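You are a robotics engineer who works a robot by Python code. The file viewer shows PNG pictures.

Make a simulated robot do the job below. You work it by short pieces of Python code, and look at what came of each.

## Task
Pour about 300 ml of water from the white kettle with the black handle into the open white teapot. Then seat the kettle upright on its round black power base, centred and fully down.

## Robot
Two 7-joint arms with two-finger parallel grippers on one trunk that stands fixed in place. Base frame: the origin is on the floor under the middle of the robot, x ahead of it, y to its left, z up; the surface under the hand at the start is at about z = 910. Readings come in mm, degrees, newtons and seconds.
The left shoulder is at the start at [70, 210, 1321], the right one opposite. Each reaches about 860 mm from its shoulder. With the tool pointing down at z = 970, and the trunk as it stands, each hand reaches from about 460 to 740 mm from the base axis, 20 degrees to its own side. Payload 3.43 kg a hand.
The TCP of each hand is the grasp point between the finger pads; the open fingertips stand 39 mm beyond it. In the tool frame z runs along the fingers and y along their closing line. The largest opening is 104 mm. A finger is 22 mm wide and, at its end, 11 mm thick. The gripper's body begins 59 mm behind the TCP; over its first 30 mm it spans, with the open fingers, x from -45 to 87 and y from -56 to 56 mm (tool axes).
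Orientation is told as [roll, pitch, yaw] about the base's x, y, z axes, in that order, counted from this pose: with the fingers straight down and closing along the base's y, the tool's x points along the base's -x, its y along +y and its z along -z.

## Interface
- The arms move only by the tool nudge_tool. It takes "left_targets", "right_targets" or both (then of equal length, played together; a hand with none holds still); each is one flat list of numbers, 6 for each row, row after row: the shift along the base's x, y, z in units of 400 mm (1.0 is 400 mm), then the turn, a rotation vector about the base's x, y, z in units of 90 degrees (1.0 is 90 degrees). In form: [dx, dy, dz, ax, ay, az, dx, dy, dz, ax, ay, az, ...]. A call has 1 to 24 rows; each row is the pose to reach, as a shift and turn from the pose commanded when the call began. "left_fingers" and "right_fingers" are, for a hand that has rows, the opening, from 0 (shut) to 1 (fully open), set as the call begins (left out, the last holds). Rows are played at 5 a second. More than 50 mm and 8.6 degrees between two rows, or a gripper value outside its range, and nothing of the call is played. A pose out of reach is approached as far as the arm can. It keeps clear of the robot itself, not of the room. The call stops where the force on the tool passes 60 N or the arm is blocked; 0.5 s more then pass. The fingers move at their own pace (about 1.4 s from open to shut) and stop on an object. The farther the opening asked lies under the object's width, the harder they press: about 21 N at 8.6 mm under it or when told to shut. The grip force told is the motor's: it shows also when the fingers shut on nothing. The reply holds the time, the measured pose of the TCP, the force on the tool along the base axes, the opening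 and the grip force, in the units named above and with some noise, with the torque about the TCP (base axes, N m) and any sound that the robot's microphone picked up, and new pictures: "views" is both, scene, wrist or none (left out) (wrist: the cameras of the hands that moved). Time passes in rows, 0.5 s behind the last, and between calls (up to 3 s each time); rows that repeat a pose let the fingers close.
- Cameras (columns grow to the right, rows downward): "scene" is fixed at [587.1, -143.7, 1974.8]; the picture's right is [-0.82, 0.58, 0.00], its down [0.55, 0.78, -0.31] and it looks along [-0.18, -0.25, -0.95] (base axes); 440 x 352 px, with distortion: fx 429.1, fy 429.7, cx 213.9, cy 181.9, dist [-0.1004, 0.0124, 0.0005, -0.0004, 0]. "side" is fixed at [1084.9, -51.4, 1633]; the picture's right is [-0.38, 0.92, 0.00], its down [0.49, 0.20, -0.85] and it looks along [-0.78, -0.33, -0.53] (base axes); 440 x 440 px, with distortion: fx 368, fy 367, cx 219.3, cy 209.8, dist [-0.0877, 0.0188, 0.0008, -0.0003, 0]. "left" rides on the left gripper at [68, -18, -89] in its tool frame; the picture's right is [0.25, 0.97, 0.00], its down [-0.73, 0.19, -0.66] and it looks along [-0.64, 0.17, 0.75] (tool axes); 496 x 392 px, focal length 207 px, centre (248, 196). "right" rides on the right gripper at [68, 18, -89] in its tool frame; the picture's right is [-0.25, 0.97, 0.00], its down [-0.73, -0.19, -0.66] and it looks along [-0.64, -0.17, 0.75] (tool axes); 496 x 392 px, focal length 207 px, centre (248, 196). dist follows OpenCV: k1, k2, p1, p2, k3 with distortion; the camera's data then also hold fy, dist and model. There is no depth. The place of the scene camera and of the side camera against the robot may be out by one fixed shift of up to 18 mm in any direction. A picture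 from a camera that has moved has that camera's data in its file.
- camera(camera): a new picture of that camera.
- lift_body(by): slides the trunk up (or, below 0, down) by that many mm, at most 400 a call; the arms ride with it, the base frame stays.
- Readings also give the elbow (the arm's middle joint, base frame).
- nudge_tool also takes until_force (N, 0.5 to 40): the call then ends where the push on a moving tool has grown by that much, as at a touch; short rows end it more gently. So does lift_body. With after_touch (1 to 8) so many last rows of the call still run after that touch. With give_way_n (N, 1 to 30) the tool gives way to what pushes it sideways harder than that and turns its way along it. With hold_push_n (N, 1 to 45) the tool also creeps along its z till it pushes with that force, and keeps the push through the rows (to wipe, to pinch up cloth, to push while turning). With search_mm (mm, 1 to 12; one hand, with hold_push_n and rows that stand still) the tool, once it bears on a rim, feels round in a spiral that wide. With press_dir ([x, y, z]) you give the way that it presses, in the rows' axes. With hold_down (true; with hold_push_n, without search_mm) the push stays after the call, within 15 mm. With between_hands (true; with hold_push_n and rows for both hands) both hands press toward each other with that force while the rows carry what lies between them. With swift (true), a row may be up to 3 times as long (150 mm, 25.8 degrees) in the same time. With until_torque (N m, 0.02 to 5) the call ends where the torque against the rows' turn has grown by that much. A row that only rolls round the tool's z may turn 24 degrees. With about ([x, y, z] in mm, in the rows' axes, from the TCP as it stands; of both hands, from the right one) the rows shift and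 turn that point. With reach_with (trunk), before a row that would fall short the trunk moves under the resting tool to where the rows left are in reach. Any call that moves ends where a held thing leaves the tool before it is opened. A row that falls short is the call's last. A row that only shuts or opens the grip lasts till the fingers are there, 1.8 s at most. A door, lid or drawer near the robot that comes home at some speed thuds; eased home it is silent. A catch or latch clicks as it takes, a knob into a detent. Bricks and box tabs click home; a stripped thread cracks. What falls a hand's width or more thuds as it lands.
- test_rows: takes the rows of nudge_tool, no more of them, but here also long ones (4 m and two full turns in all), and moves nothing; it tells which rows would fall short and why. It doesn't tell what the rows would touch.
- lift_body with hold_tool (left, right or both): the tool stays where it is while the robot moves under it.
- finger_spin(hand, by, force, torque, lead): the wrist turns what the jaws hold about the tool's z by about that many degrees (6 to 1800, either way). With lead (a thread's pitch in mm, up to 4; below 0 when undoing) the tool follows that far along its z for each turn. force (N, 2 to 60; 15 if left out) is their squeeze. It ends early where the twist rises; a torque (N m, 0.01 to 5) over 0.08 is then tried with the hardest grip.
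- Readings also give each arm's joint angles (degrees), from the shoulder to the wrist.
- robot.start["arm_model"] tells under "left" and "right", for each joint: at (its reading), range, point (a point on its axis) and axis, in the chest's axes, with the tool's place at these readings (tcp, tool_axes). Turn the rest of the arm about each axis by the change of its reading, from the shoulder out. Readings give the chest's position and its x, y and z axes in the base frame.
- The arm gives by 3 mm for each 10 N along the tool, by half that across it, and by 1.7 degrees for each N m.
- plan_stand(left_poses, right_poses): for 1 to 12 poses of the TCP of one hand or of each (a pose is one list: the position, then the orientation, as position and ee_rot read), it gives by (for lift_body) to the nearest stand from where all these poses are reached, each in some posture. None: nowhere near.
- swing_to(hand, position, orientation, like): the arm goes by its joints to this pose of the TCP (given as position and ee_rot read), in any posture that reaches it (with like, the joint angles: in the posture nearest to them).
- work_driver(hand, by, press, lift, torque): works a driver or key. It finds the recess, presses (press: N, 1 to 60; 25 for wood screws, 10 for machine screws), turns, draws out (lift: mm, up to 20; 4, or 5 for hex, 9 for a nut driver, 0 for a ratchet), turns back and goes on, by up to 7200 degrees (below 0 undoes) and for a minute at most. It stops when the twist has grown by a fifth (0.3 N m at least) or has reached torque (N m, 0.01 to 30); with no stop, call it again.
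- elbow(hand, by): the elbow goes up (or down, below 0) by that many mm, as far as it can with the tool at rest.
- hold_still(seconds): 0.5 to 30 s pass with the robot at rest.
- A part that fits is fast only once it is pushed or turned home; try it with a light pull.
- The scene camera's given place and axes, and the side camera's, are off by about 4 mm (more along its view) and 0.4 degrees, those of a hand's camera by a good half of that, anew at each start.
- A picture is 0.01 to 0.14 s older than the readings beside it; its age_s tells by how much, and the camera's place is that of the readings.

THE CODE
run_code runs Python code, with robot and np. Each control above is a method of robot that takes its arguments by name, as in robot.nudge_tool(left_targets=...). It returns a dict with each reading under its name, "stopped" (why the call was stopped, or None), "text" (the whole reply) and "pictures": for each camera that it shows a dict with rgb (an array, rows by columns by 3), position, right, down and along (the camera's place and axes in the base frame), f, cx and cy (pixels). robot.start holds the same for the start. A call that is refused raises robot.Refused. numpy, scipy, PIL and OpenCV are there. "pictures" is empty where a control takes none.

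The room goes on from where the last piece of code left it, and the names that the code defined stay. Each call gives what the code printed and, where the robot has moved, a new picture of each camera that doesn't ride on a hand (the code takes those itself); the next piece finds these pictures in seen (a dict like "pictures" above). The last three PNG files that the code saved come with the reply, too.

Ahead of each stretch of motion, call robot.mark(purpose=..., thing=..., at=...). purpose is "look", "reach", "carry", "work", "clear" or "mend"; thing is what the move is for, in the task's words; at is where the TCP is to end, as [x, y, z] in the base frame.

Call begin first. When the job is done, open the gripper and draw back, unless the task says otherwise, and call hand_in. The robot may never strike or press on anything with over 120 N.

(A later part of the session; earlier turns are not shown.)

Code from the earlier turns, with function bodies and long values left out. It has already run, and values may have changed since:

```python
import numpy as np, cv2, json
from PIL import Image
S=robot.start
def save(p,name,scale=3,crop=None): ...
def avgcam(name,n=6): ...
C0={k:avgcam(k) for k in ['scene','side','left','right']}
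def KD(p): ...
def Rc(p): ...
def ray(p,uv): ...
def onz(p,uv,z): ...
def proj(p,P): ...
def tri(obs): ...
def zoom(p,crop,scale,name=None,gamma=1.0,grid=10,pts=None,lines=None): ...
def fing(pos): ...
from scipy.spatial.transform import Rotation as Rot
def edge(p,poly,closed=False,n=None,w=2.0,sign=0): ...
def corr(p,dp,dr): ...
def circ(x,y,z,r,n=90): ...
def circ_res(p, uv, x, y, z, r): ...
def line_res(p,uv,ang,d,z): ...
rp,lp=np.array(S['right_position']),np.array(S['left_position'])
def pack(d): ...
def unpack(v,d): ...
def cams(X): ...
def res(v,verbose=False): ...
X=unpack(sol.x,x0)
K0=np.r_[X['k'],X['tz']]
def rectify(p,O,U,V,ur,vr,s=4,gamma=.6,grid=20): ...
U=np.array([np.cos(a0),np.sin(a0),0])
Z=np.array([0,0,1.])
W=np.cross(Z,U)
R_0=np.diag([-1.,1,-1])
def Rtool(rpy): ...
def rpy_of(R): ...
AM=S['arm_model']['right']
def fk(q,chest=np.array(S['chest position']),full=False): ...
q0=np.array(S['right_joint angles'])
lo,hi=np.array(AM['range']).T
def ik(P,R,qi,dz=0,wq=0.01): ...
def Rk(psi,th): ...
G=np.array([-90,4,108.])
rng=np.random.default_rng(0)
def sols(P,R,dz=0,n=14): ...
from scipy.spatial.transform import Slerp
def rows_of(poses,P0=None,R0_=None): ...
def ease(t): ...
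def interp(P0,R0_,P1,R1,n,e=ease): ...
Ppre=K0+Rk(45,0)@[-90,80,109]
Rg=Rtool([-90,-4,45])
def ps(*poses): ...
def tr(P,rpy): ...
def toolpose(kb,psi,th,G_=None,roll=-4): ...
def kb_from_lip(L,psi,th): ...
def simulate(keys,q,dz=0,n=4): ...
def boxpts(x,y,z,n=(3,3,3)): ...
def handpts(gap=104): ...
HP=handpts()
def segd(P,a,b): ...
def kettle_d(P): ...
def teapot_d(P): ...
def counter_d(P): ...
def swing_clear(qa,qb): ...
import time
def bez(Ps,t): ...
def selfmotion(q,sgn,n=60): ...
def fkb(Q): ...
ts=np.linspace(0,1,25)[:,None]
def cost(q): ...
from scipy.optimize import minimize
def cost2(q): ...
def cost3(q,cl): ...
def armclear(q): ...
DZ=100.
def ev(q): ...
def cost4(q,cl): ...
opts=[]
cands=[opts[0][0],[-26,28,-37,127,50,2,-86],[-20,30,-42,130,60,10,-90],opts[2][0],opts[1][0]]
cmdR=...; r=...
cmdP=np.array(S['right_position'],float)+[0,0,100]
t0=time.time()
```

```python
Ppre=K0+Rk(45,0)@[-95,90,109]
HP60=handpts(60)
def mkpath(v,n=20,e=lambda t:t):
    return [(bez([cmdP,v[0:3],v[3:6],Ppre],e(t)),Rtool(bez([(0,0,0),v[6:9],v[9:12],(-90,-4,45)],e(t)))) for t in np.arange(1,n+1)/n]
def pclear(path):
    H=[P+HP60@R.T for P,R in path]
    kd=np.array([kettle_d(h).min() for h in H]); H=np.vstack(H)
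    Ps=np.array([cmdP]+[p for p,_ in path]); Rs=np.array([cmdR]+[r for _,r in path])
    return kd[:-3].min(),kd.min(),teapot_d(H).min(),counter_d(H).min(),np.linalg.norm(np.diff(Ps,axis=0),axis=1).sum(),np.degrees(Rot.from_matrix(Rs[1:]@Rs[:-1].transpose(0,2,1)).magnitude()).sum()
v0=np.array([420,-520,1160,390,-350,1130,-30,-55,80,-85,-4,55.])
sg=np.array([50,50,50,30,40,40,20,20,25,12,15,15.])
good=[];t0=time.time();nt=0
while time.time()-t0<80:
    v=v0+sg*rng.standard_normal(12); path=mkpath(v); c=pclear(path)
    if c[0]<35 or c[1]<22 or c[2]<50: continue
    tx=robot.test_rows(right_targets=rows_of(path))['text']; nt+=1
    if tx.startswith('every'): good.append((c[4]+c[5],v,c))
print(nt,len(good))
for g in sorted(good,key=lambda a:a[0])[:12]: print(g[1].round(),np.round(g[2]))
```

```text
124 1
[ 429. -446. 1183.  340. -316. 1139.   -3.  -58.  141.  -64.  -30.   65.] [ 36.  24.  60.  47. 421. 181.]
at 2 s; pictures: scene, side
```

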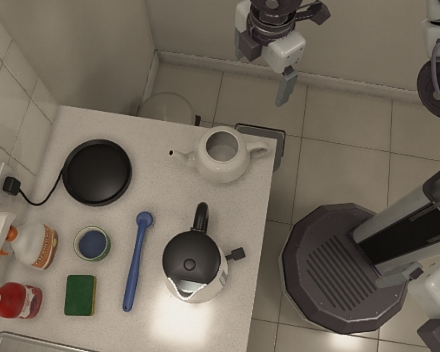

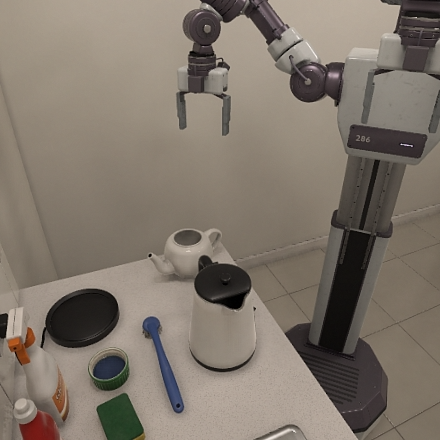

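```python
v1=good[0][1]; good2=[];t0=time.time();nt=0
while time.time()-t0<60:
    v=v1+0.5*sg*rng.standard_normal(12); path=mkpath(v); c=pclear(path)
    if c[0]<40 or c[1]<22 or c[2]<60: continue
    tx=robot.test_rows(right_targets=rows_of(path))['text']; nt+=1
    if tx.startswith('every'): good2.append((c[4]+c[5],v,c))
print(nt,len(good2))
vm=np.mean([g[1] for g in good2],0); print(vm.round())
path=mkpath(vm,24); print(np.round(pclear(path)),robot.test_rows(right_targets=rows_of(path))['text'])
q=q0.copy(); CH=np.array(S['chest position'])+[0,0,100]
for P,R in path:
    q,e=ik(P,R,q,100); pts=fk(q,CH,True)[2]; print(P.round(),rpy_of(R).round(),q.round(),round(e,1),pts[3].round(),pts[4].round(),teapot_d(pts).min().round())
```

```text
89 6
[ 416. -440. 1183.  333. -283. 1131.   -0.  -58.  142.  -70.  -34.   68.]
[ 43.  24.  64.  47. 419. 185.] every row is in reach
[ 301. -428. 1343.] [-0. -7. 17.] [ 16. 131.  -9. 131. -61.  32. 117.] 0.0 [  36. -480. 1652.] [ 242. -406. 1602.] 450.0
[ 314. -427. 1322.] [ -1. -13.  31.] [ 20. 126. -14. 132. -58.  27. 102.] 0.0 [  28. -502. 1621.] [ 236. -427. 1580.] 426.0
[ 325. -425. 1303.] [ -3. -18.  44.] [ 24. 121. -21. 131. -55.  25.  88.] 0.0 [  24. -519. 1593.] [ 234. -448. 1556.] 402.0
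[ 335. -421. 1284.] [ -5. -23.  54.] [ 28. 118. -27. 130. -51.  23.  75.] 0.0 [  22. -531. 1570.] [ 235. -467. 1531.] 379.0
[ 343. -416. 1267.] [ -8. -26.  63.] [ 30. 115. -33. 128. -47.  23.  65.] 0.0 [  24. -539. 1552.] [ 237. -481. 1507.] 357.0
[ 349. -410. 1250.] [-11. -30.  70.] [ 31. 113. -39. 127. -42.  22.  58.] 0.0 [  26. -544. 1538.] [ 238. -492. 1483.] 335.0
[ 355. -403. 1234.] [-15. -32.  76.] [ 33. 112. -45. 127. -37.  21.  52.] 0.0 [  28. -548. 1527.] [ 237. -498. 1460.] 314.0
[ 359. -395. 1219.] [-19. -34.  80.] [ 33. 111. -50. 127. -31.  18.  48.] 0.0 [  29. -551. 1518.] [ 233. -501. 1437.] 295.0
[ 363. -387. 1205.] [-23. -35.  83.] [ 34. 110. -56. 128. -25.  15.  44.] 0.0 [  30. -553. 1510.] [ 227. -500. 1414.] 276.0
[ 365. -378. 1192.] [-28. -36.  84.] [ 34. 109. -62. 130. -18.   9.  41.] 0.0 [  32. -555. 1503.] [ 218. -495. 1391.] 259.0
[ 367. -368. 1179.] [-33. -36.  85.] [ 34. 108. -68. 132. -11.   2.  38.] 0.0 [  34. -557. 1495.] [ 206. -487. 1367.] 243.0
[ 369. -359. 1166.] [-38. -35.  85.] [ 33. 106. -74. 135.  -2.  -6.  34.] 0.0 [  40. -560. 1483.] [ 193. -475. 1342.] 229.0
[ 371. -349. 1154.] [-43. -34.  83.] [ 32. 103. -80. 138.   9. -16.  27.] 0.0 [  49. -563. 1465.] [ 179. -459. 1314.] 218.0
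[ 372. -339. 1142.] [-48. -33.  81.] [ 30.  97. -87. 140.  23. -26.  15.] 0.0 [  64. -566. 1436.] [ 163. -436. 1281.] 204.0
[ 374. -329. 1130.] [-53. -31.  78.] [ 24.  89. -91. 143.  44. -34.  -2.] 0.0 [  84. -565. 1387.] [ 145. -403. 1242.] 191.0
[ 376. -320. 1118.] [-58. -29.  75.] [-31.  69. -30. 143.  43. -40. -22.] 0.1 [  19. -536. 1285.] [ 131. -358. 1202.] 183.0
[ 378. -311. 1107.] [-63. -27.  72.] [-28.  49. -28. 142.  49. -41. -45.] 0.0 [ -21. -471. 1196.] [ 124. -301. 1168.] 179.0
[ 381. -303. 1095.] [-67. -24.  68.] [-26.  34. -28. 139.  55. -36. -64.] 0.0 [ -40. -397. 1138.] [ 127. -247. 1144.] 180.0
[ 385. -295. 1083.] [-72. -21.  64.] [-24.  23. -29. 135.  59. -29. -75.] 0.0 [ -43. -337. 1108.] [ 136. -202. 1125.] 186.0
[ 389. -288. 1071.] [-76. -18.  60.] [-22.  16. -31. 129.  63. -20. -81.] 0.0 [ -37. -292. 1091.] [ 149. -166. 1107.] 194.0
[ 395. -282. 1059.] [-80. -15.  56.] [-20.  10. -31. 122.  66. -12. -85.] 0.0 [ -24. -257. 1081.] [ 165. -136. 1089.] 204.0
[ 402. -278. 1047.] [-84. -11.  52.] [-17.   6. -31. 114.  69.  -5. -86.] 0.0 [  -8. -230. 1074.] [ 184. -112. 1069.] 215.0
[ 411. -274. 1033.] [-87.  -8.  48.] [-14.   2. -31. 105.  72.   1. -86.] 0.0 [  12. -207. 1070.] [ 205.  -92. 1049.] 222.0
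[ 421. -272. 1020.] [-90.  -4.  45.] [-10.  -1. -29.  96.  74.   6. -85.] 0.0 [  34. -188. 1067.] [ 227.  -78. 1028.] 224.0
at 2 s; pictures: scene, side
```

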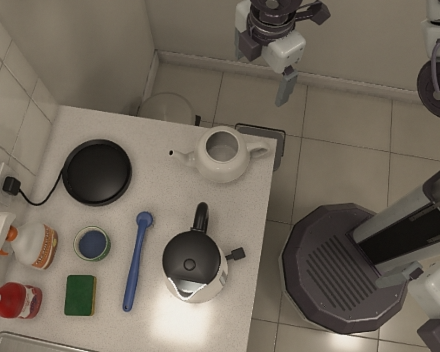

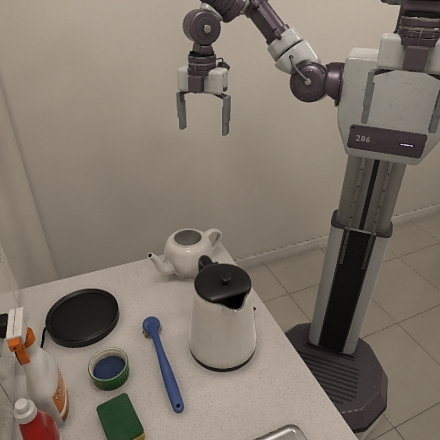

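```python
AX=np.array(AM['axis']); AX=AX/np.linalg.norm(AX,axis=1,keepdims=True); PT=np.array(AM['point']); AT=np.array(AM['at'])
TA=Rot.from_matrix(np.array(AM['tool_axes']).T).as_matrix()
def fkj(Q,ch):
    n=len(Q); Rr=np.tile(np.eye(3),(n,1,1)); t=np.zeros((n,3)); pts=[];ax=[]
    for i in range(7):
        pts.append(Rr@PT[i]+t); ax.append(Rr@AX[i])
        R=Rot.from_rotvec(np.radians(Q[:,i]-AT[i])[:,None]*AX[i]).as_matrix()
        t=t+np.einsum('nij,nj->ni',Rr,PT[i]-R@PT[i]); Rr=Rr@R
    P=Rr@np.array(AM['tcp'])+t; pts=np.stack(pts,1); ax=np.stack(ax,1)
    J=np.concatenate([np.cross(ax,P[:,None]-pts),300*ax],2).transpose(0,2,1)
    return P+ch,Rr@TA,pts+ch,J
CH=np.array([7.,-3.6,1419.])
def batch_eval(V,n=24):
    m=len(V); Q=np.tile(q0,(m,1)); cost=np.zeros(m); Pp=np.tile(cmdP,(m,1)); Rp=np.tile(cmdR,(m,1,1)); Qs=[]
    for k,t in enumerate(np.arange(1,n+1)/n):
        b=[(1-t)**3,3*t*(1-t)**2,3*t*t*(1-t),t**3]
        P=b[0]*cmdP+b[1]*V[:,0:3]+b[2]*V[:,3:6]+b[3]*Ppre
        R=Rot.from_euler('xyz',b[1]*V[:,6:9]+b[2]*V[:,9:12]+b[3]*np.array([-90,-4,45]),degrees=True).as_matrix()@R_0
        Qp=Q.copy()
        for it in range(3):
            p,r_,pts,J=fkj(Q,CH); e=np.c_[P-p,300*Rot.from_matrix(R@r_.transpose(0,2,1)).as_rotvec()]
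            Q=Q+np.degrees(np.einsum('nji,nj->ni',J,np.linalg.solve(J@J.transpose(0,2,1)+25*np.eye(6),e[...,None])[...,0]))
        H=(P[:,None]+np.einsum('nij,kj->nki',R,HP60)).reshape(-1,3)
        kd=kettle_d(H).reshape(m,-1).min(1); td=teapot_d(H).reshape(m,-1).min(1)
        cost+=np.linalg.norm(P-Pp,axis=1)+np.degrees(Rot.from_matrix(R@Rp.transpose(0,2,1)).magnitude())**2/8+((Q-Qp)**2).sum(1)/40
        cost+=5*np.maximum(0,min(55,22+8*(n-1-k))-kd)+5*np.maximum(0,65-td)+5*(np.maximum(0,Q-hi+[8,8,8,13,8,8,8])+np.maximum(0,lo+10-Q)).sum(1)
        Pp,Rp=P,R; Qs.append(Q.copy())
    return cost,np.stack(Qs,1)
mu=vm.copy(); Cv=np.diag(sg**2)
for g in range(40):
    V=rng.multivariate_normal(mu,Cv,120); c,_=batch_eval(V); el=V[np.argsort(c)[:20]]
    Cv=0.6*Cv+0.4*((el-mu).T@(el-mu))/len(el); mu=el.mean(0)
c,Qs=batch_eval(mu[None]); print(mu.round(),c)
path=mkpath(mu,24); print(np.round(pclear(path)),robot.test_rows(right_targets=rows_of(path))['text'])
for (P,R),q in zip(path,Qs[0]): print(P.round(),rpy_of(R).round(),q.round())
print([robot.test_rows(right_targets=rows_of(mkpath(mu+.2*sg*rng.standard_normal(12),24)))['text'][:40] for i in range(10)])
```

```text
[ 460. -316. 1092.  311. -176. 1080.   55.  -37.   41.  -79.  -85.  159.] [817.28962671]
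[ 48.  24.  65.  43. 448. 205.] every row is in reach
[ 305. -413. 1332.] [ 6. -5.  6.] [ 14. 129.  -8. 130. -60.  36. 128.]
[ 323. -399. 1302.] [10. -9. 12.] [ 13. 123. -10. 131. -56.  31. 123.]
[ 337. -385. 1274.] [ 12. -14.  19.] [ 12. 117. -11. 131. -54.  27. 117.]
[ 348. -371. 1249.] [ 13. -19.  26.] [  9. 112. -12. 131. -51.  23. 109.]
[ 358. -357. 1226.] [ 13. -23.  33.] [  6. 108. -12. 131. -49.  19. 100.]
[ 365. -343. 1205.] [ 11. -27.  41.] [  3. 104. -11. 130. -47.  16.  92.]
[ 370. -329. 1185.] [  8. -32.  48.] [ -0.  99. -10. 130. -46.  13.  83.]
[ 374. -316. 1168.] [  4. -35.  55.] [ -2.  95. -11. 130. -44.   9.  74.]
[ 376. -304. 1152.] [ -1. -39.  63.] [ -2.  93. -15. 130. -39.   6.  66.]
[ 377. -293. 1137.] [ -7. -42.  69.] [ -3.  91. -19. 130. -33.   4.  58.]
[ 378. -282. 1125.] [-13. -44.  75.] [ -6.  90. -23. 130. -25.   1.  50.]
[ 377. -272. 1113.] [-20. -46.  81.] [ -8.  89. -26. 131. -17.  -2.  43.]
[ 377. -263. 1102.] [-27. -47.  86.] [-12.  86. -29. 131.  -9.  -4.  35.]
[ 376. -256. 1092.] [-35. -48.  89.] [-15.  83. -31. 131.  -2.  -7.  27.]
[ 376. -250. 1084.] [-42. -48.  92.] [-18.  79. -32. 131.   6. -10.  19.]
[ 376. -245. 1075.] [-50. -47.  93.] [-22.  74. -33. 131.  13. -13.   9.]
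[ 376. -242. 1068.] [-57. -45.  93.] [-24.  66. -34. 131.  21. -15.  -2.]
[ 378. -240. 1061.] [-64. -43.  92.] [-26.  58. -34. 130.  28. -16. -14.]
[ 381. -240. 1054.] [-70. -39.  89.] [-27.  48. -35. 129.  35. -16. -28.]
[ 385. -243. 1047.] [-76. -34.  84.] [-27.  37. -35. 126.  42. -13. -41.]
[ 391. -247. 1041.] [-81. -29.  78.] [-26.  27. -35. 122.  49.  -9. -54.]
[ 399. -253. 1034.] [-85. -22.  69.] [-23.  17. -34. 116.  57.  -4. -66.]
[ 409. -261. 1027.] [-88. -13.  58.] [-18.   7. -32. 108.  64.   2. -77.]
[ 421. -272. 1020.] [-90.  -4.  45.] [-11.  -2. -28.  97.  73.   7. -86.]
['every row is in reach', 'every row is in reach', 'right hand would fall short: row 15, 16,', 'right hand would fall short: row 14, 15,', 'every row is in reach', 'every row is in reach', 'every row is in reach', 'every row is in reach', 'every row is in reach', 'every row is in reach']
at 2 s; pictures: scene, side
```

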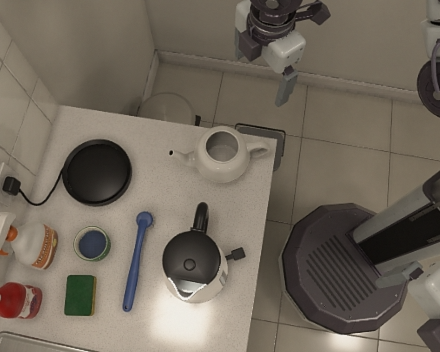

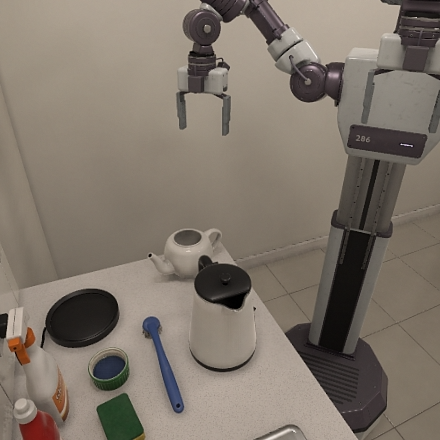

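```python
LOG=[]
def brief(r):
    print('t',r['time'],'stop',r['stopped'],'P',r['right_position'],'rot',r['right_ee_rot'],'F',r['right_ft_force'],'T',r['right_wrist_torque'],'gap',r['right_finger_gap'],r['right_gripper_force'],'q',r['right_joint angles'],'el',r['right_elbow'])
def go(path,fingers=None,**kw):
    global cmdP,cmdR
    rows=rows_of(path); tx=robot.test_rows(right_targets=rows)['text']
    if not tx.startswith('every'): raise RuntimeError(tx)
    if fingers is not None: kw['right_fingers']=fingers
    r=robot.nudge_tool(right_targets=rows,**kw); LOG.append(r)
    if r['stopped'] is None: cmdP,cmdR=path[-1][0].copy(),path[-1][1].copy()
    else: cmdP,cmdR=np.array(r['right_position'],float),Rtool(r['right_ee_rot'])
    brief(r); return r
def resample(dense,n,e=lambda t:t,P0=None,R0_=None):
    Ps=np.array([cmdP if P0 is None else P0]+[p for p,_ in dense]); Rs=np.array([cmdR if R0_ is None else R0_]+[r for _,r in dense])
    d=np.maximum(np.linalg.norm(np.diff(Ps,axis=0),axis=1)/30,np.degrees(Rot.from_matrix(Rs[1:]@Rs[:-1].transpose(0,2,1)).magnitude())/8.6)
    s=np.r_[0,np.cumsum(d)]; u=np.clip(e(np.arange(1,n+1)/n)*s[-1],0,s[-1]); sl=Slerp(s,Rot.from_matrix(Rs))
    print('row load',s[-1]/n)
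    return [(np.array([np.interp(x,s,Ps[:,i]) for i in range(3)]),sl(x).as_matrix()) for x in u]
dense=mkpath(mu,240)
r=go(resample(dense[:195],23),fingers=0.58)
if r['stopped'] is None and np.linalg.norm(r['right_position']-cmdP)<6:
    r=go(resample(dense[195:],9,e=lambda t:.5*t+.5*ease(t)))
print(r['text'])
R1=avgcam('right',5); save(R1,'a.png',3)
```

```text
row load 0.7544417541164282
t 7.6 stop None P [380.8, -241.7, 1050.8] rot [-72.7, -36.7, 86.6] F [-0.1, -0.1, -0.9] T [-0.04, 0.02, -0.01] gap 60.8 0.0 q [-29.8, 39.2, -29.0, 127.3, 33.5, -14.5, -35.3] el [-50.8, -424.0, 1161.0]
row load 0.7928676039861797
t 10.6 stop None P [419.8, -271.2, 1020.1] rot [-90.0, -3.9, 44.9] F [-0.4, -0.1, -0.2] T [0.01, -0.03, -0.01] gap 60.8 0.0 q [-12.3, -4.5, -24.2, 97.5, 68.1, 9.2, -87.6] el [21.0, -168.8, 1069.2]
time: 10.6
left_position: [377.2, -2.3, 1466.3]
left_ee_rot: [0.1, 0.0, 0.1]
left_ft_force: [0.3, 0.2, 0.7]
left_wrist_torque: [0.0, 0.02, -0.03]
left_finger_gap: 103.9
left_gripper_force: 0.0
left_joint angles: [156.1, 5.7, -114.3, 102.8, -55.2, 60.3, -167.9]
left_elbow: [227.1, 219.2, 1743.2]
right_position: [419.8, -271.2, 1020.1]
right_ee_rot: [-90.0, -3.9, 44.9]
right_ft_force: [-0.4, -0.1, -0.2]
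right_wrist_torque: [0.01, -0.03, -0.01]
right_finger_gap: 60.8
right_gripper_force: 0.0
right_joint angles: [-12.3, -4.5, -24.2, 97.5, 68.1, 9.2, -87.6]
right_elbow: [21.0, -168.8, 1069.2]
right joints allow a turn about the tool's z of: [60.0, -90.0]
trunk travel left (down, up): [-916.0, 24.0]
chest position: [3.9, -0.3, 1421.3]
chest axes: [[1.0, 0.0, -0.0023], [0.0, 1.0, 0.0002], [0.0023, -0.0002, 1.0]]
at 11 s; pictures: scene, side, a.png
```

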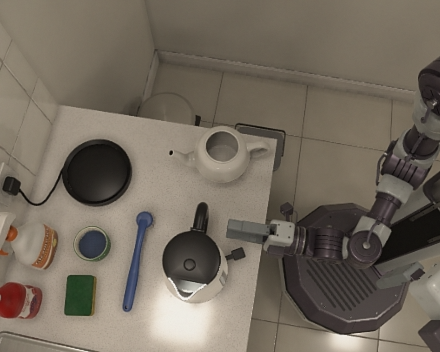

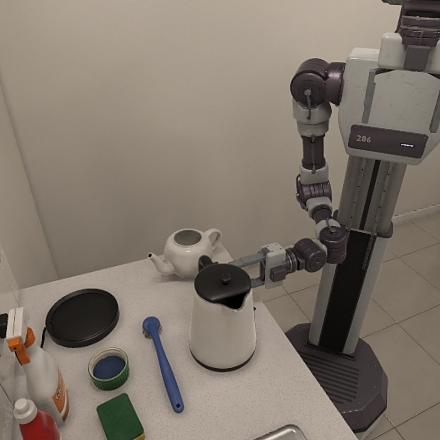

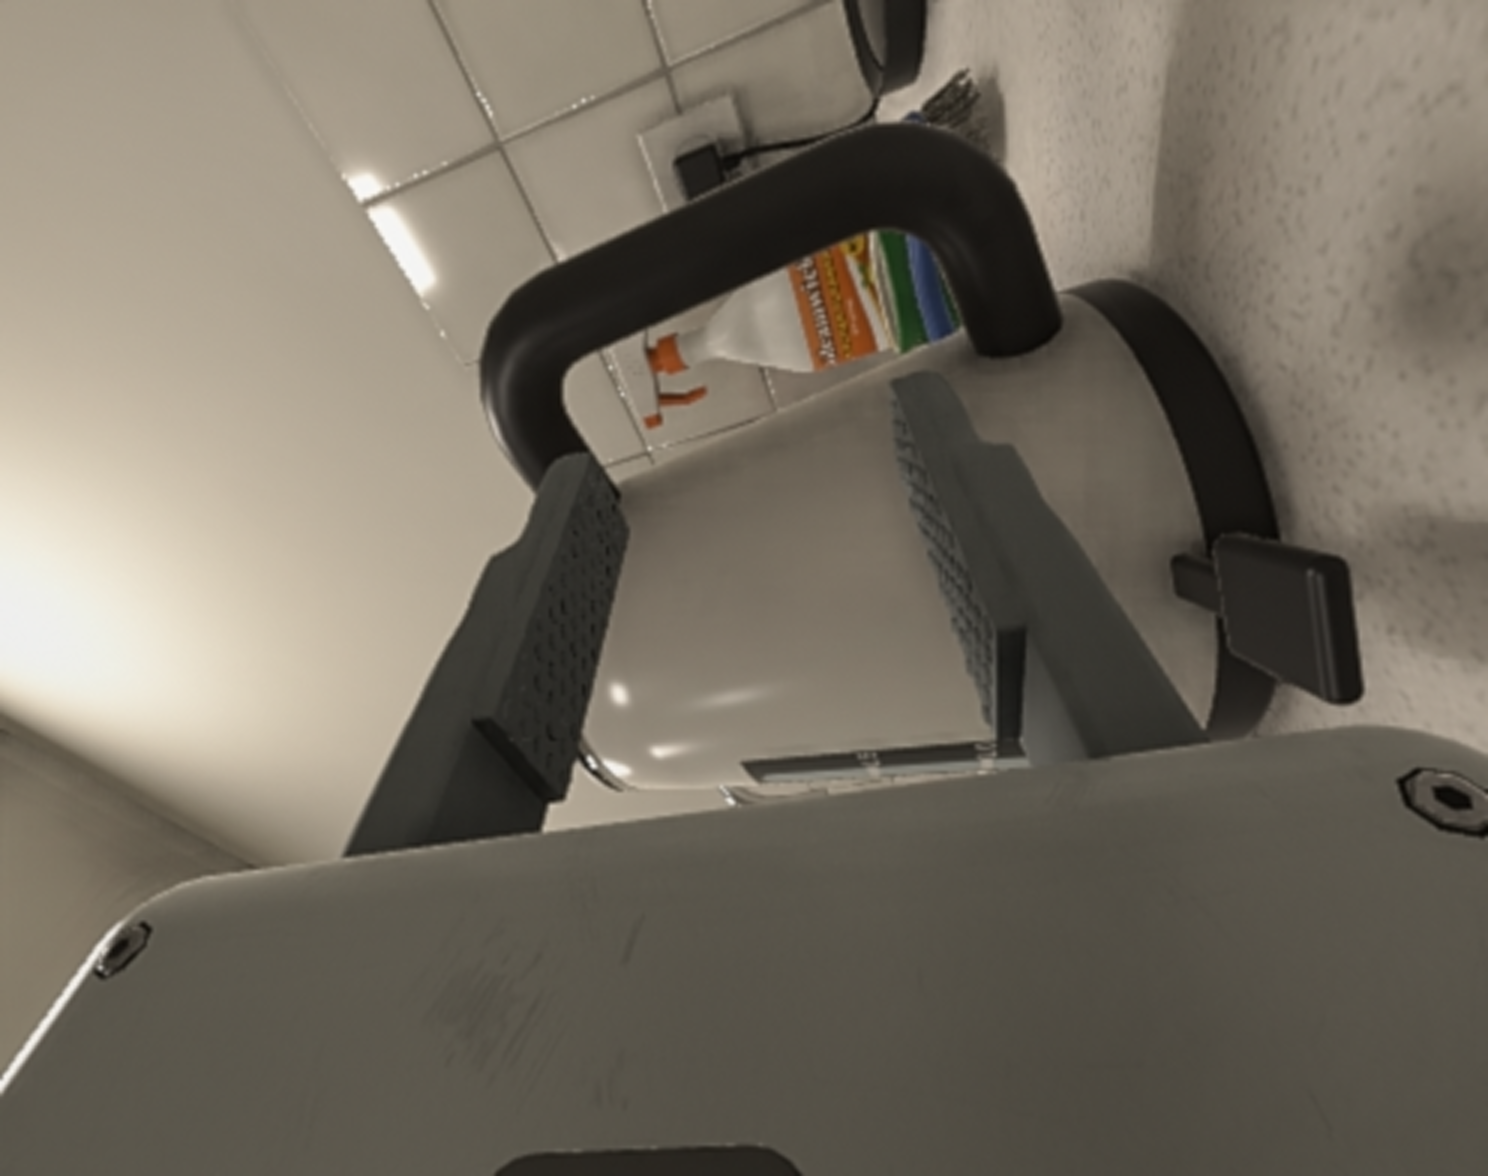

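```python
Rt0=Rtool(S['right_ee_rot']); dpt=Rt0.T@X['cright'][:3]; drt=Rt0.T@X['cright'][3:]
print(dpt,drt,'cam in tool',Rt0.T@(C0['right']['position']-rp))
def hcam(p,R): return corr(p,R@dpt,R@drt)
def fcam(p,name): return corr(p,X['c'+name][:3]+X['shift'],X['c'+name][3:])
r1=r; P1=np.array(r['right_position']); Rt1=Rtool(r['right_ee_rot'])
print('cam in tool',Rt1.T@(R1['position']-P1))
h1=hcam(R1,Rt1)
Image.fromarray(rectify(h1,K0,U,Z,(-150,-20),(-10,210),s=6,grid=10)).save('a.png')
Image.fromarray(rectify(h1,P1+Rt1[:,0]*11,Rt1[:,1],Rt1[:,2],(-65,65),(-65,50),s=8,grid=10)).save('b.png')
SC1=avgcam('scene'); SD1=avgcam('side')
Image.fromarray(rectify(fcam(SC1,'scene'),K0+Z*124,U,W,(-210,20),(-30,240),s=4,grid=10)).save('c.png')
print((P1-K0)@Rk(45,0))
```

```text
[-1.87056838 -0.33613986  1.01649405] [-0.01316016 -0.02513397 -0.03047228] cam in tool [ 67.12703039  15.81691309 -88.48297606]
cam in tool [ 67.74544945  17.33241059 -88.060443  ]
[-95.28721706  91.38709094 109.29921852]
at 11 s; pictures: a.png, b.png, c.png
```

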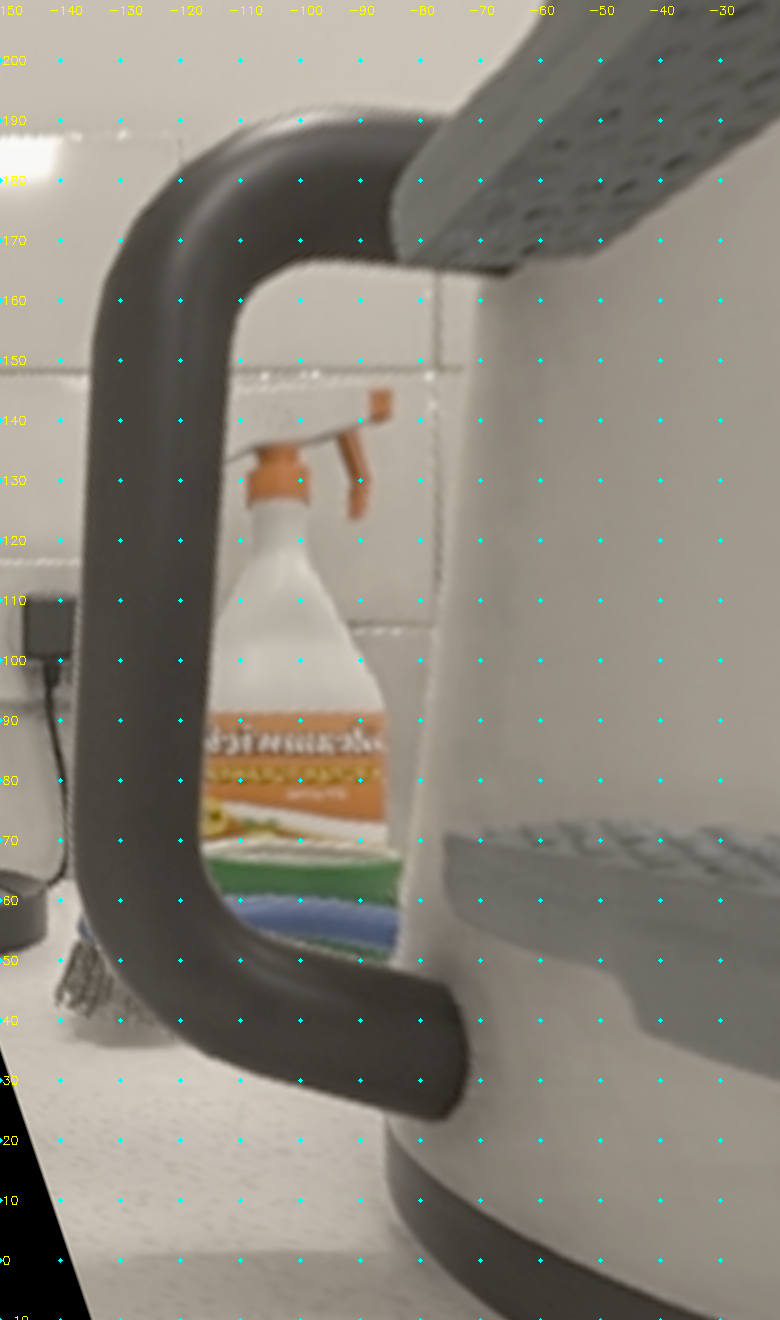

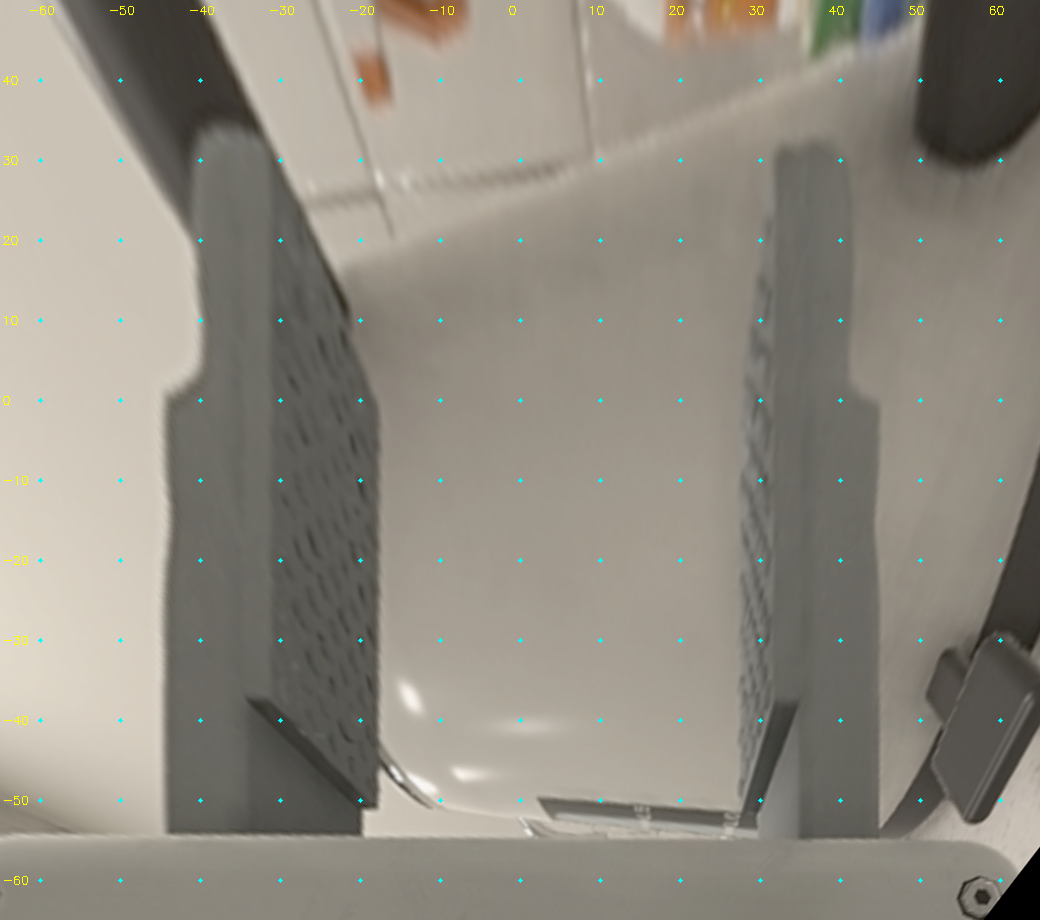

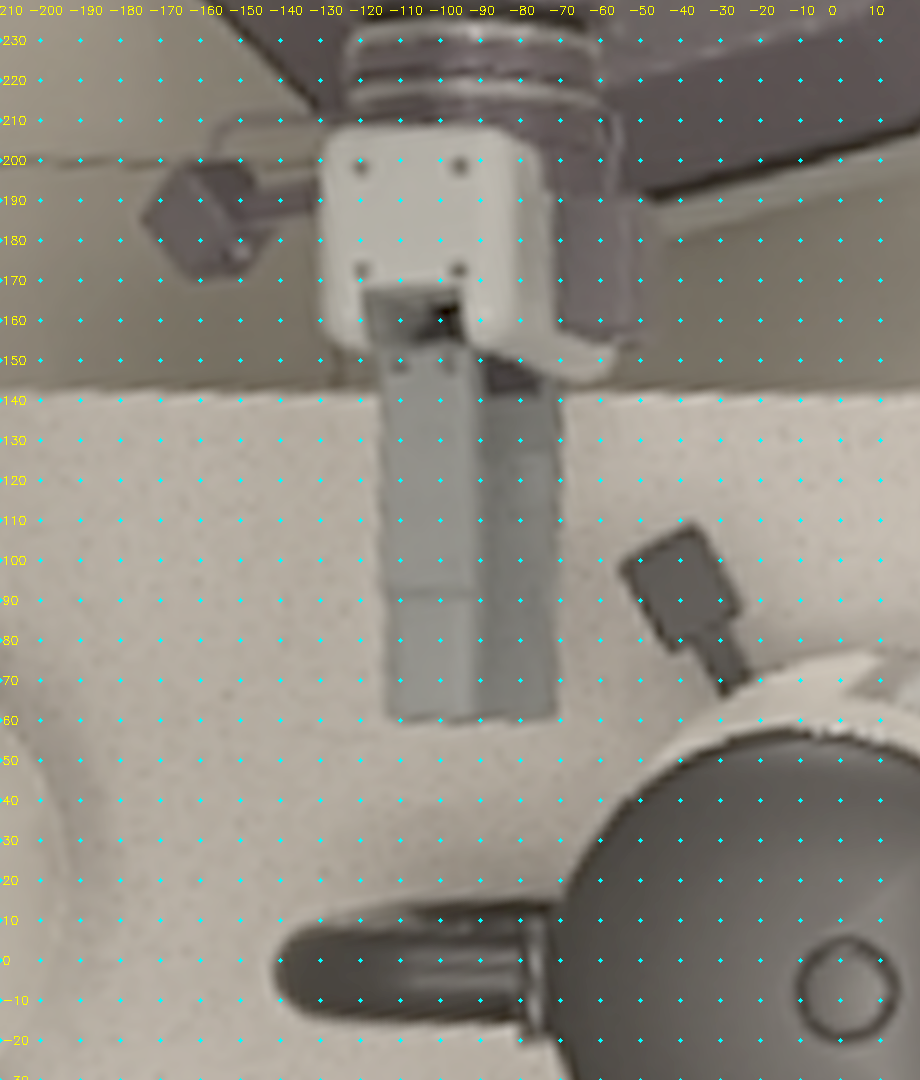

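```python
G=np.array([-92.5,-2.5,108.7]); ROLL=-5.5
Pg=K0+Rk(45,0)@G; Rg=Rtool([-90,ROLL,45.3])
r=go(interp(cmdP,cmdR,Pg,Rg,9))
R2=avgcam('right',4); save(R2,'a.png',2)
P2=np.array(r['right_position']); Rt2=Rtool(r['right_ee_rot']); h2=hcam(R2,Rt2)
print((P2-K0)@Rk(45,0),Rt2.T@(R2['position']-P2))
SC2=avgcam('scene')
Image.fromarray(rectify(fcam(SC2,'scene'),K0+Z*124,U,W,(-210,90),(-70,160),s=4,grid=10)).save('c.png')
```

```text
t 12.8 stop None P [486.1, -335.0, 1021.0] rot [-89.7, -5.4, 45.3] F [0.0, 1.8, 0.1] T [-0.07, 0.02, -0.01] gap 60.5 0.2 q [-3.6, 1.0, -17.1, 91.1, 61.8, 1.2, -82.3] el [76.6, -205.9, 1064.9]
[-93.51945011  -0.6075013  110.19921852] [ 67.16832265  19.31694942 -86.72123095]
at 13 s; pictures: scene, side, a.png, c.png
```

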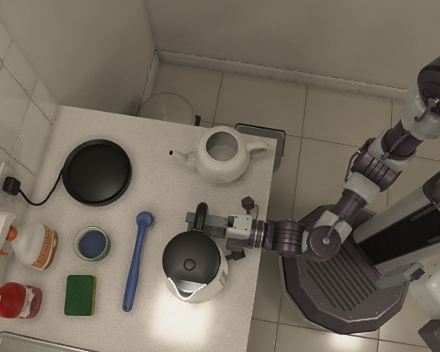

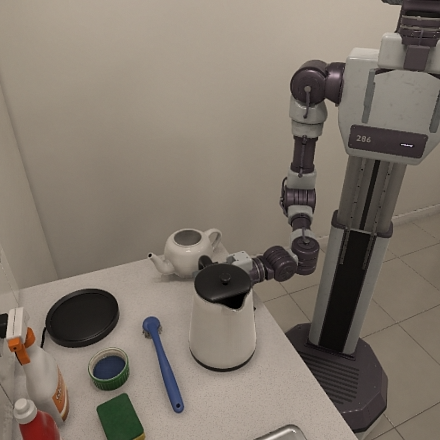

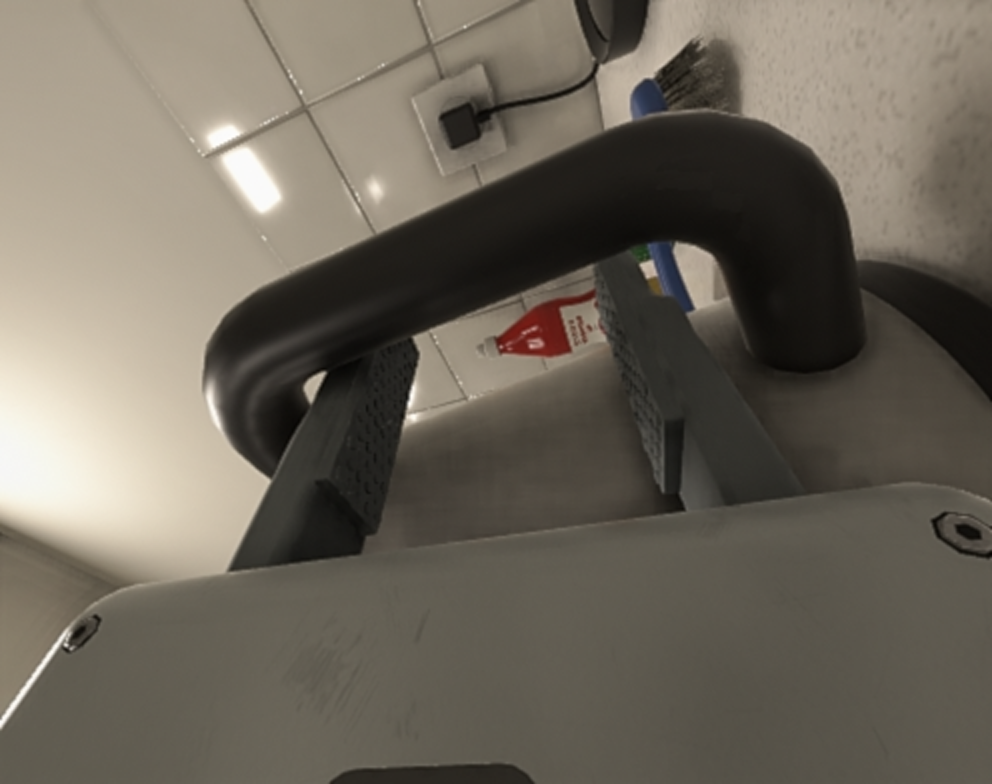

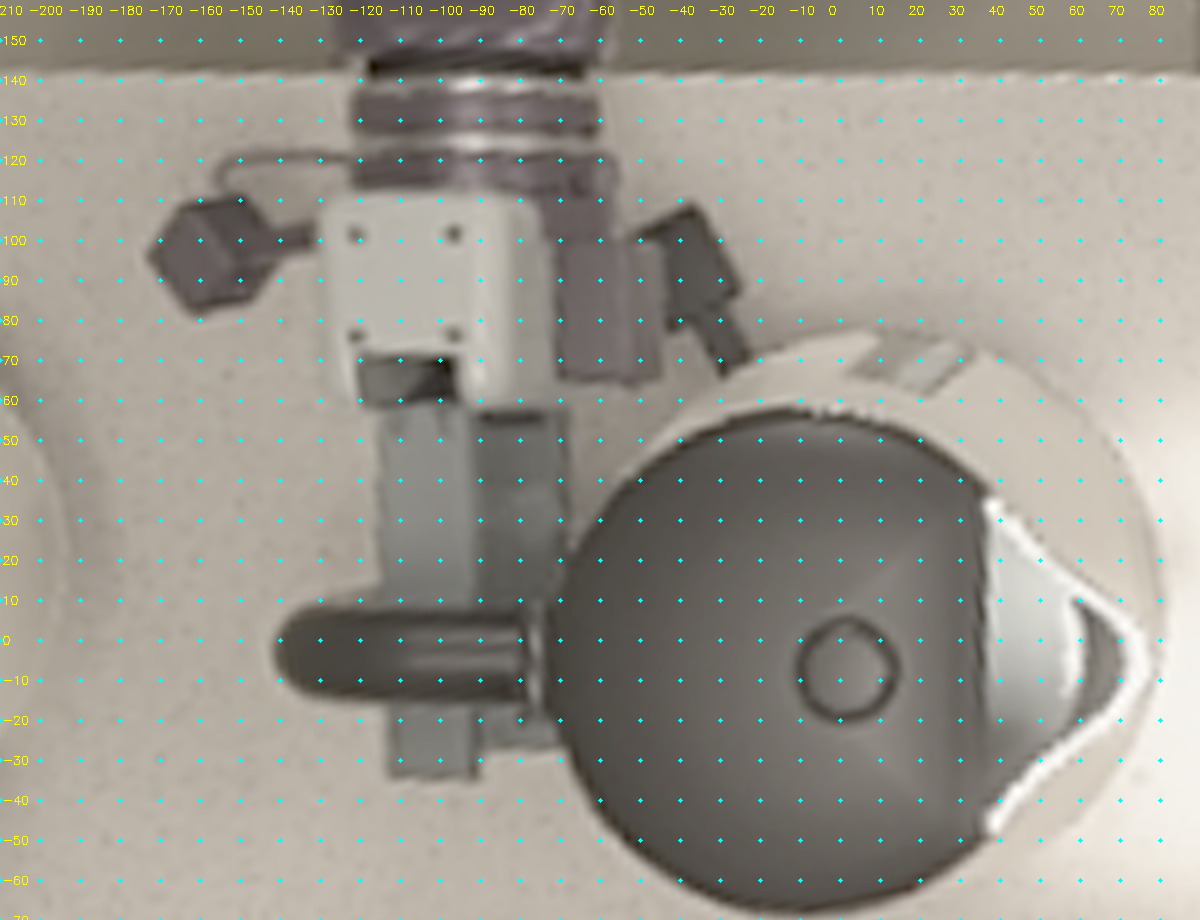

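```python
G=np.array([-92.5,-5.5,108.7]); Pg=K0+Rk(45,0)@G
r=go(interp(cmdP,cmdR,Pg,Rg,1)+[(Pg,Rg)]*5,fingers=1.0)
print(r['text'])
R3=avgcam('right',4); save(R3,'a.png',2)
P3=np.array(r['right_position']); Rt3=Rtool(r['right_ee_rot']); h3=hcam(R3,Rt3)
print((P3-K0)@Rk(45,0),Rt3.T@(R3['position']-P3))
SC3=avgcam('scene'); SD3=avgcam('side')
Image.fromarray(rectify(fcam(SC3,'scene'),K0+Z*124,U,W,(-210,90),(-70,160),s=4,grid=10)).save('c.png')
```

```text
t 14.1 stop None P [488.1, -338.6, 1019.1] rot [-89.7, -4.5, 45.3] F [-1.2, 1.3, -3.3] T [-0.44, 0.57, 0.03] gap 81.4 0.0 q [-3.4, 1.4, -17.0, 90.6, 61.6, 1.1, -82.6] el [78.9, -207.2, 1063.2]
time: 14.1
left_position: [377.3, -2.6, 1466.3]
left_ee_rot: [0.1, 0.0, 0.1]
left_ft_force: [-0.7, -0.7, 0.0]
left_mean force: [-0.08, -0.15, -0.06]
left_wrist_torque: [-0.01, 0.01, 0.02]
left_finger_gap: 103.9
left_gripper_force: 0.1
left_joint angles: [156.2, 5.7, -114.2, 102.9, -55.2, 60.3, -167.7]
left_elbow: [223.1, 218.0, 1742.2]
right_position: [488.1, -338.6, 1019.1]
right_ee_rot: [-89.7, -4.5, 45.3]
right_ft_force: [-1.2, 1.3, -3.3]
right_mean force: [-0.02, 1.38, -3.34]
right_wrist_torque: [-0.44, 0.57, 0.03]
right_finger_gap: 81.4
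right_gripper_force: 0.0
right_joint angles: [-3.4, 1.4, -17.0, 90.6, 61.6, 1.1, -82.6]
right_elbow: [78.9, -207.2, 1063.2]
right joints allow a turn about the tool's z of: [110.0, -100.0]
trunk travel left (down, up): [-916.0, 24.0]
chest position: [4.5, -0.5, 1420.4]
chest axes: [[1.0, 0.0, -0.0029], [0.0, 1.0, 0.0004], [0.0029, -0.0004, 1.0]]
[-94.65082096  -4.56729927 108.29921852] [ 67.20013109  16.63957121 -88.22350623]
at 23 s; pictures: scene, side, a.png, c.png
```

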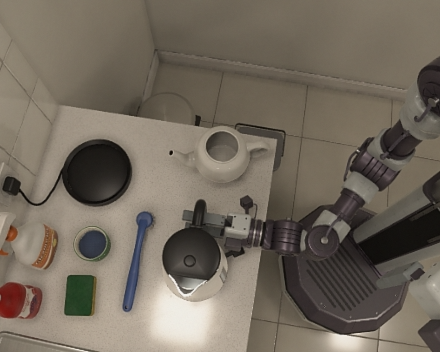

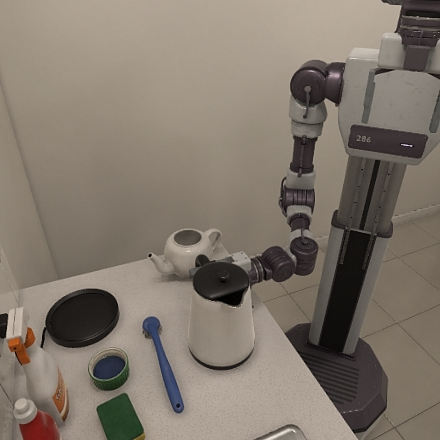

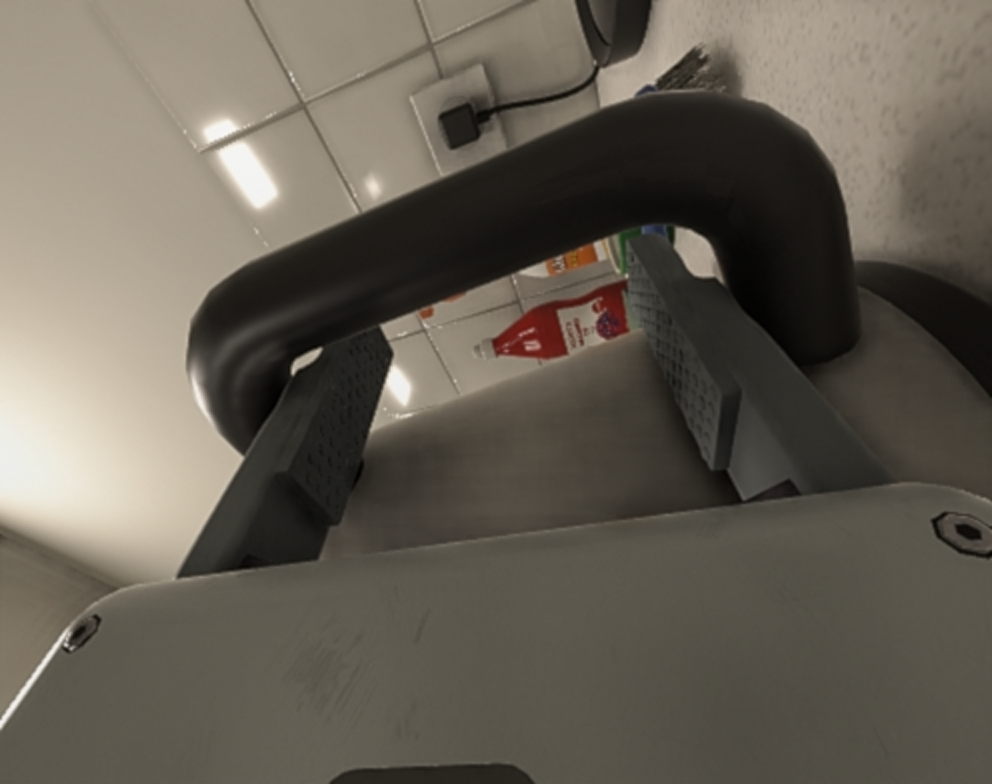

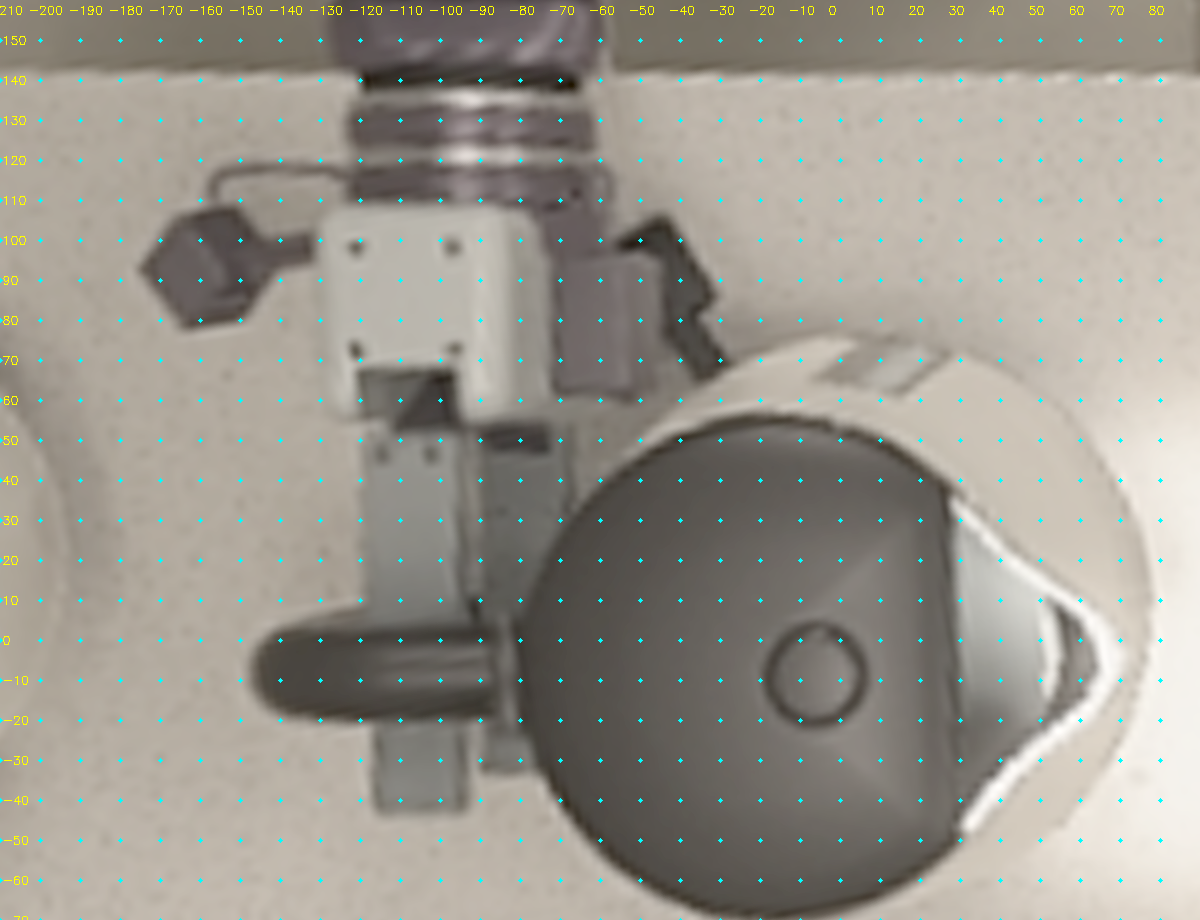

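```python
robot.mark(purpose='carry',thing='kettle',at=[305.,-634.,1150.])
r=go(interp(cmdP,cmdR,Pg+[0,0,35],Rg,7))
R4=avgcam('right',3); save(R4,'a.png',2)
P4=np.array(r['right_position']); Rt4=Rtool(r['right_ee_rot']); h4=hcam(R4,Rt4)
print((P4-K0)@Rk(45,0),Rt4.T@(R4['position']-P4))
SC4=avgcam('scene',3); SD4=avgcam('side',3)
Image.fromarray(rectify(fcam(SC4,'scene'),K0+Z*158,U,W,(-210,90),(-70,160),s=4,grid=10)).save('c.png')
zoom(SD4,(150,215,300,385),7,'b.png',0.7)
```

```text
t 26.2 stop None P [489.9, -339.2, 1052.6] rot [-89.9, -3.9, 45.4] F [0.6, 0.0, -13.1] T [-0.72, 0.63, -0.01] gap 81.8 0.0 q [-3.4, 2.9, -18.8, 98.4, 63.7, -3.2, -89.1] el [76.3, -217.2, 1067.1]
[-93.80229282  -6.26435554 141.79921852] [ 68.48692836  16.66539424 -87.06292585]
at 32 s; pictures: scene, side, a.png, c.png, b.png
```

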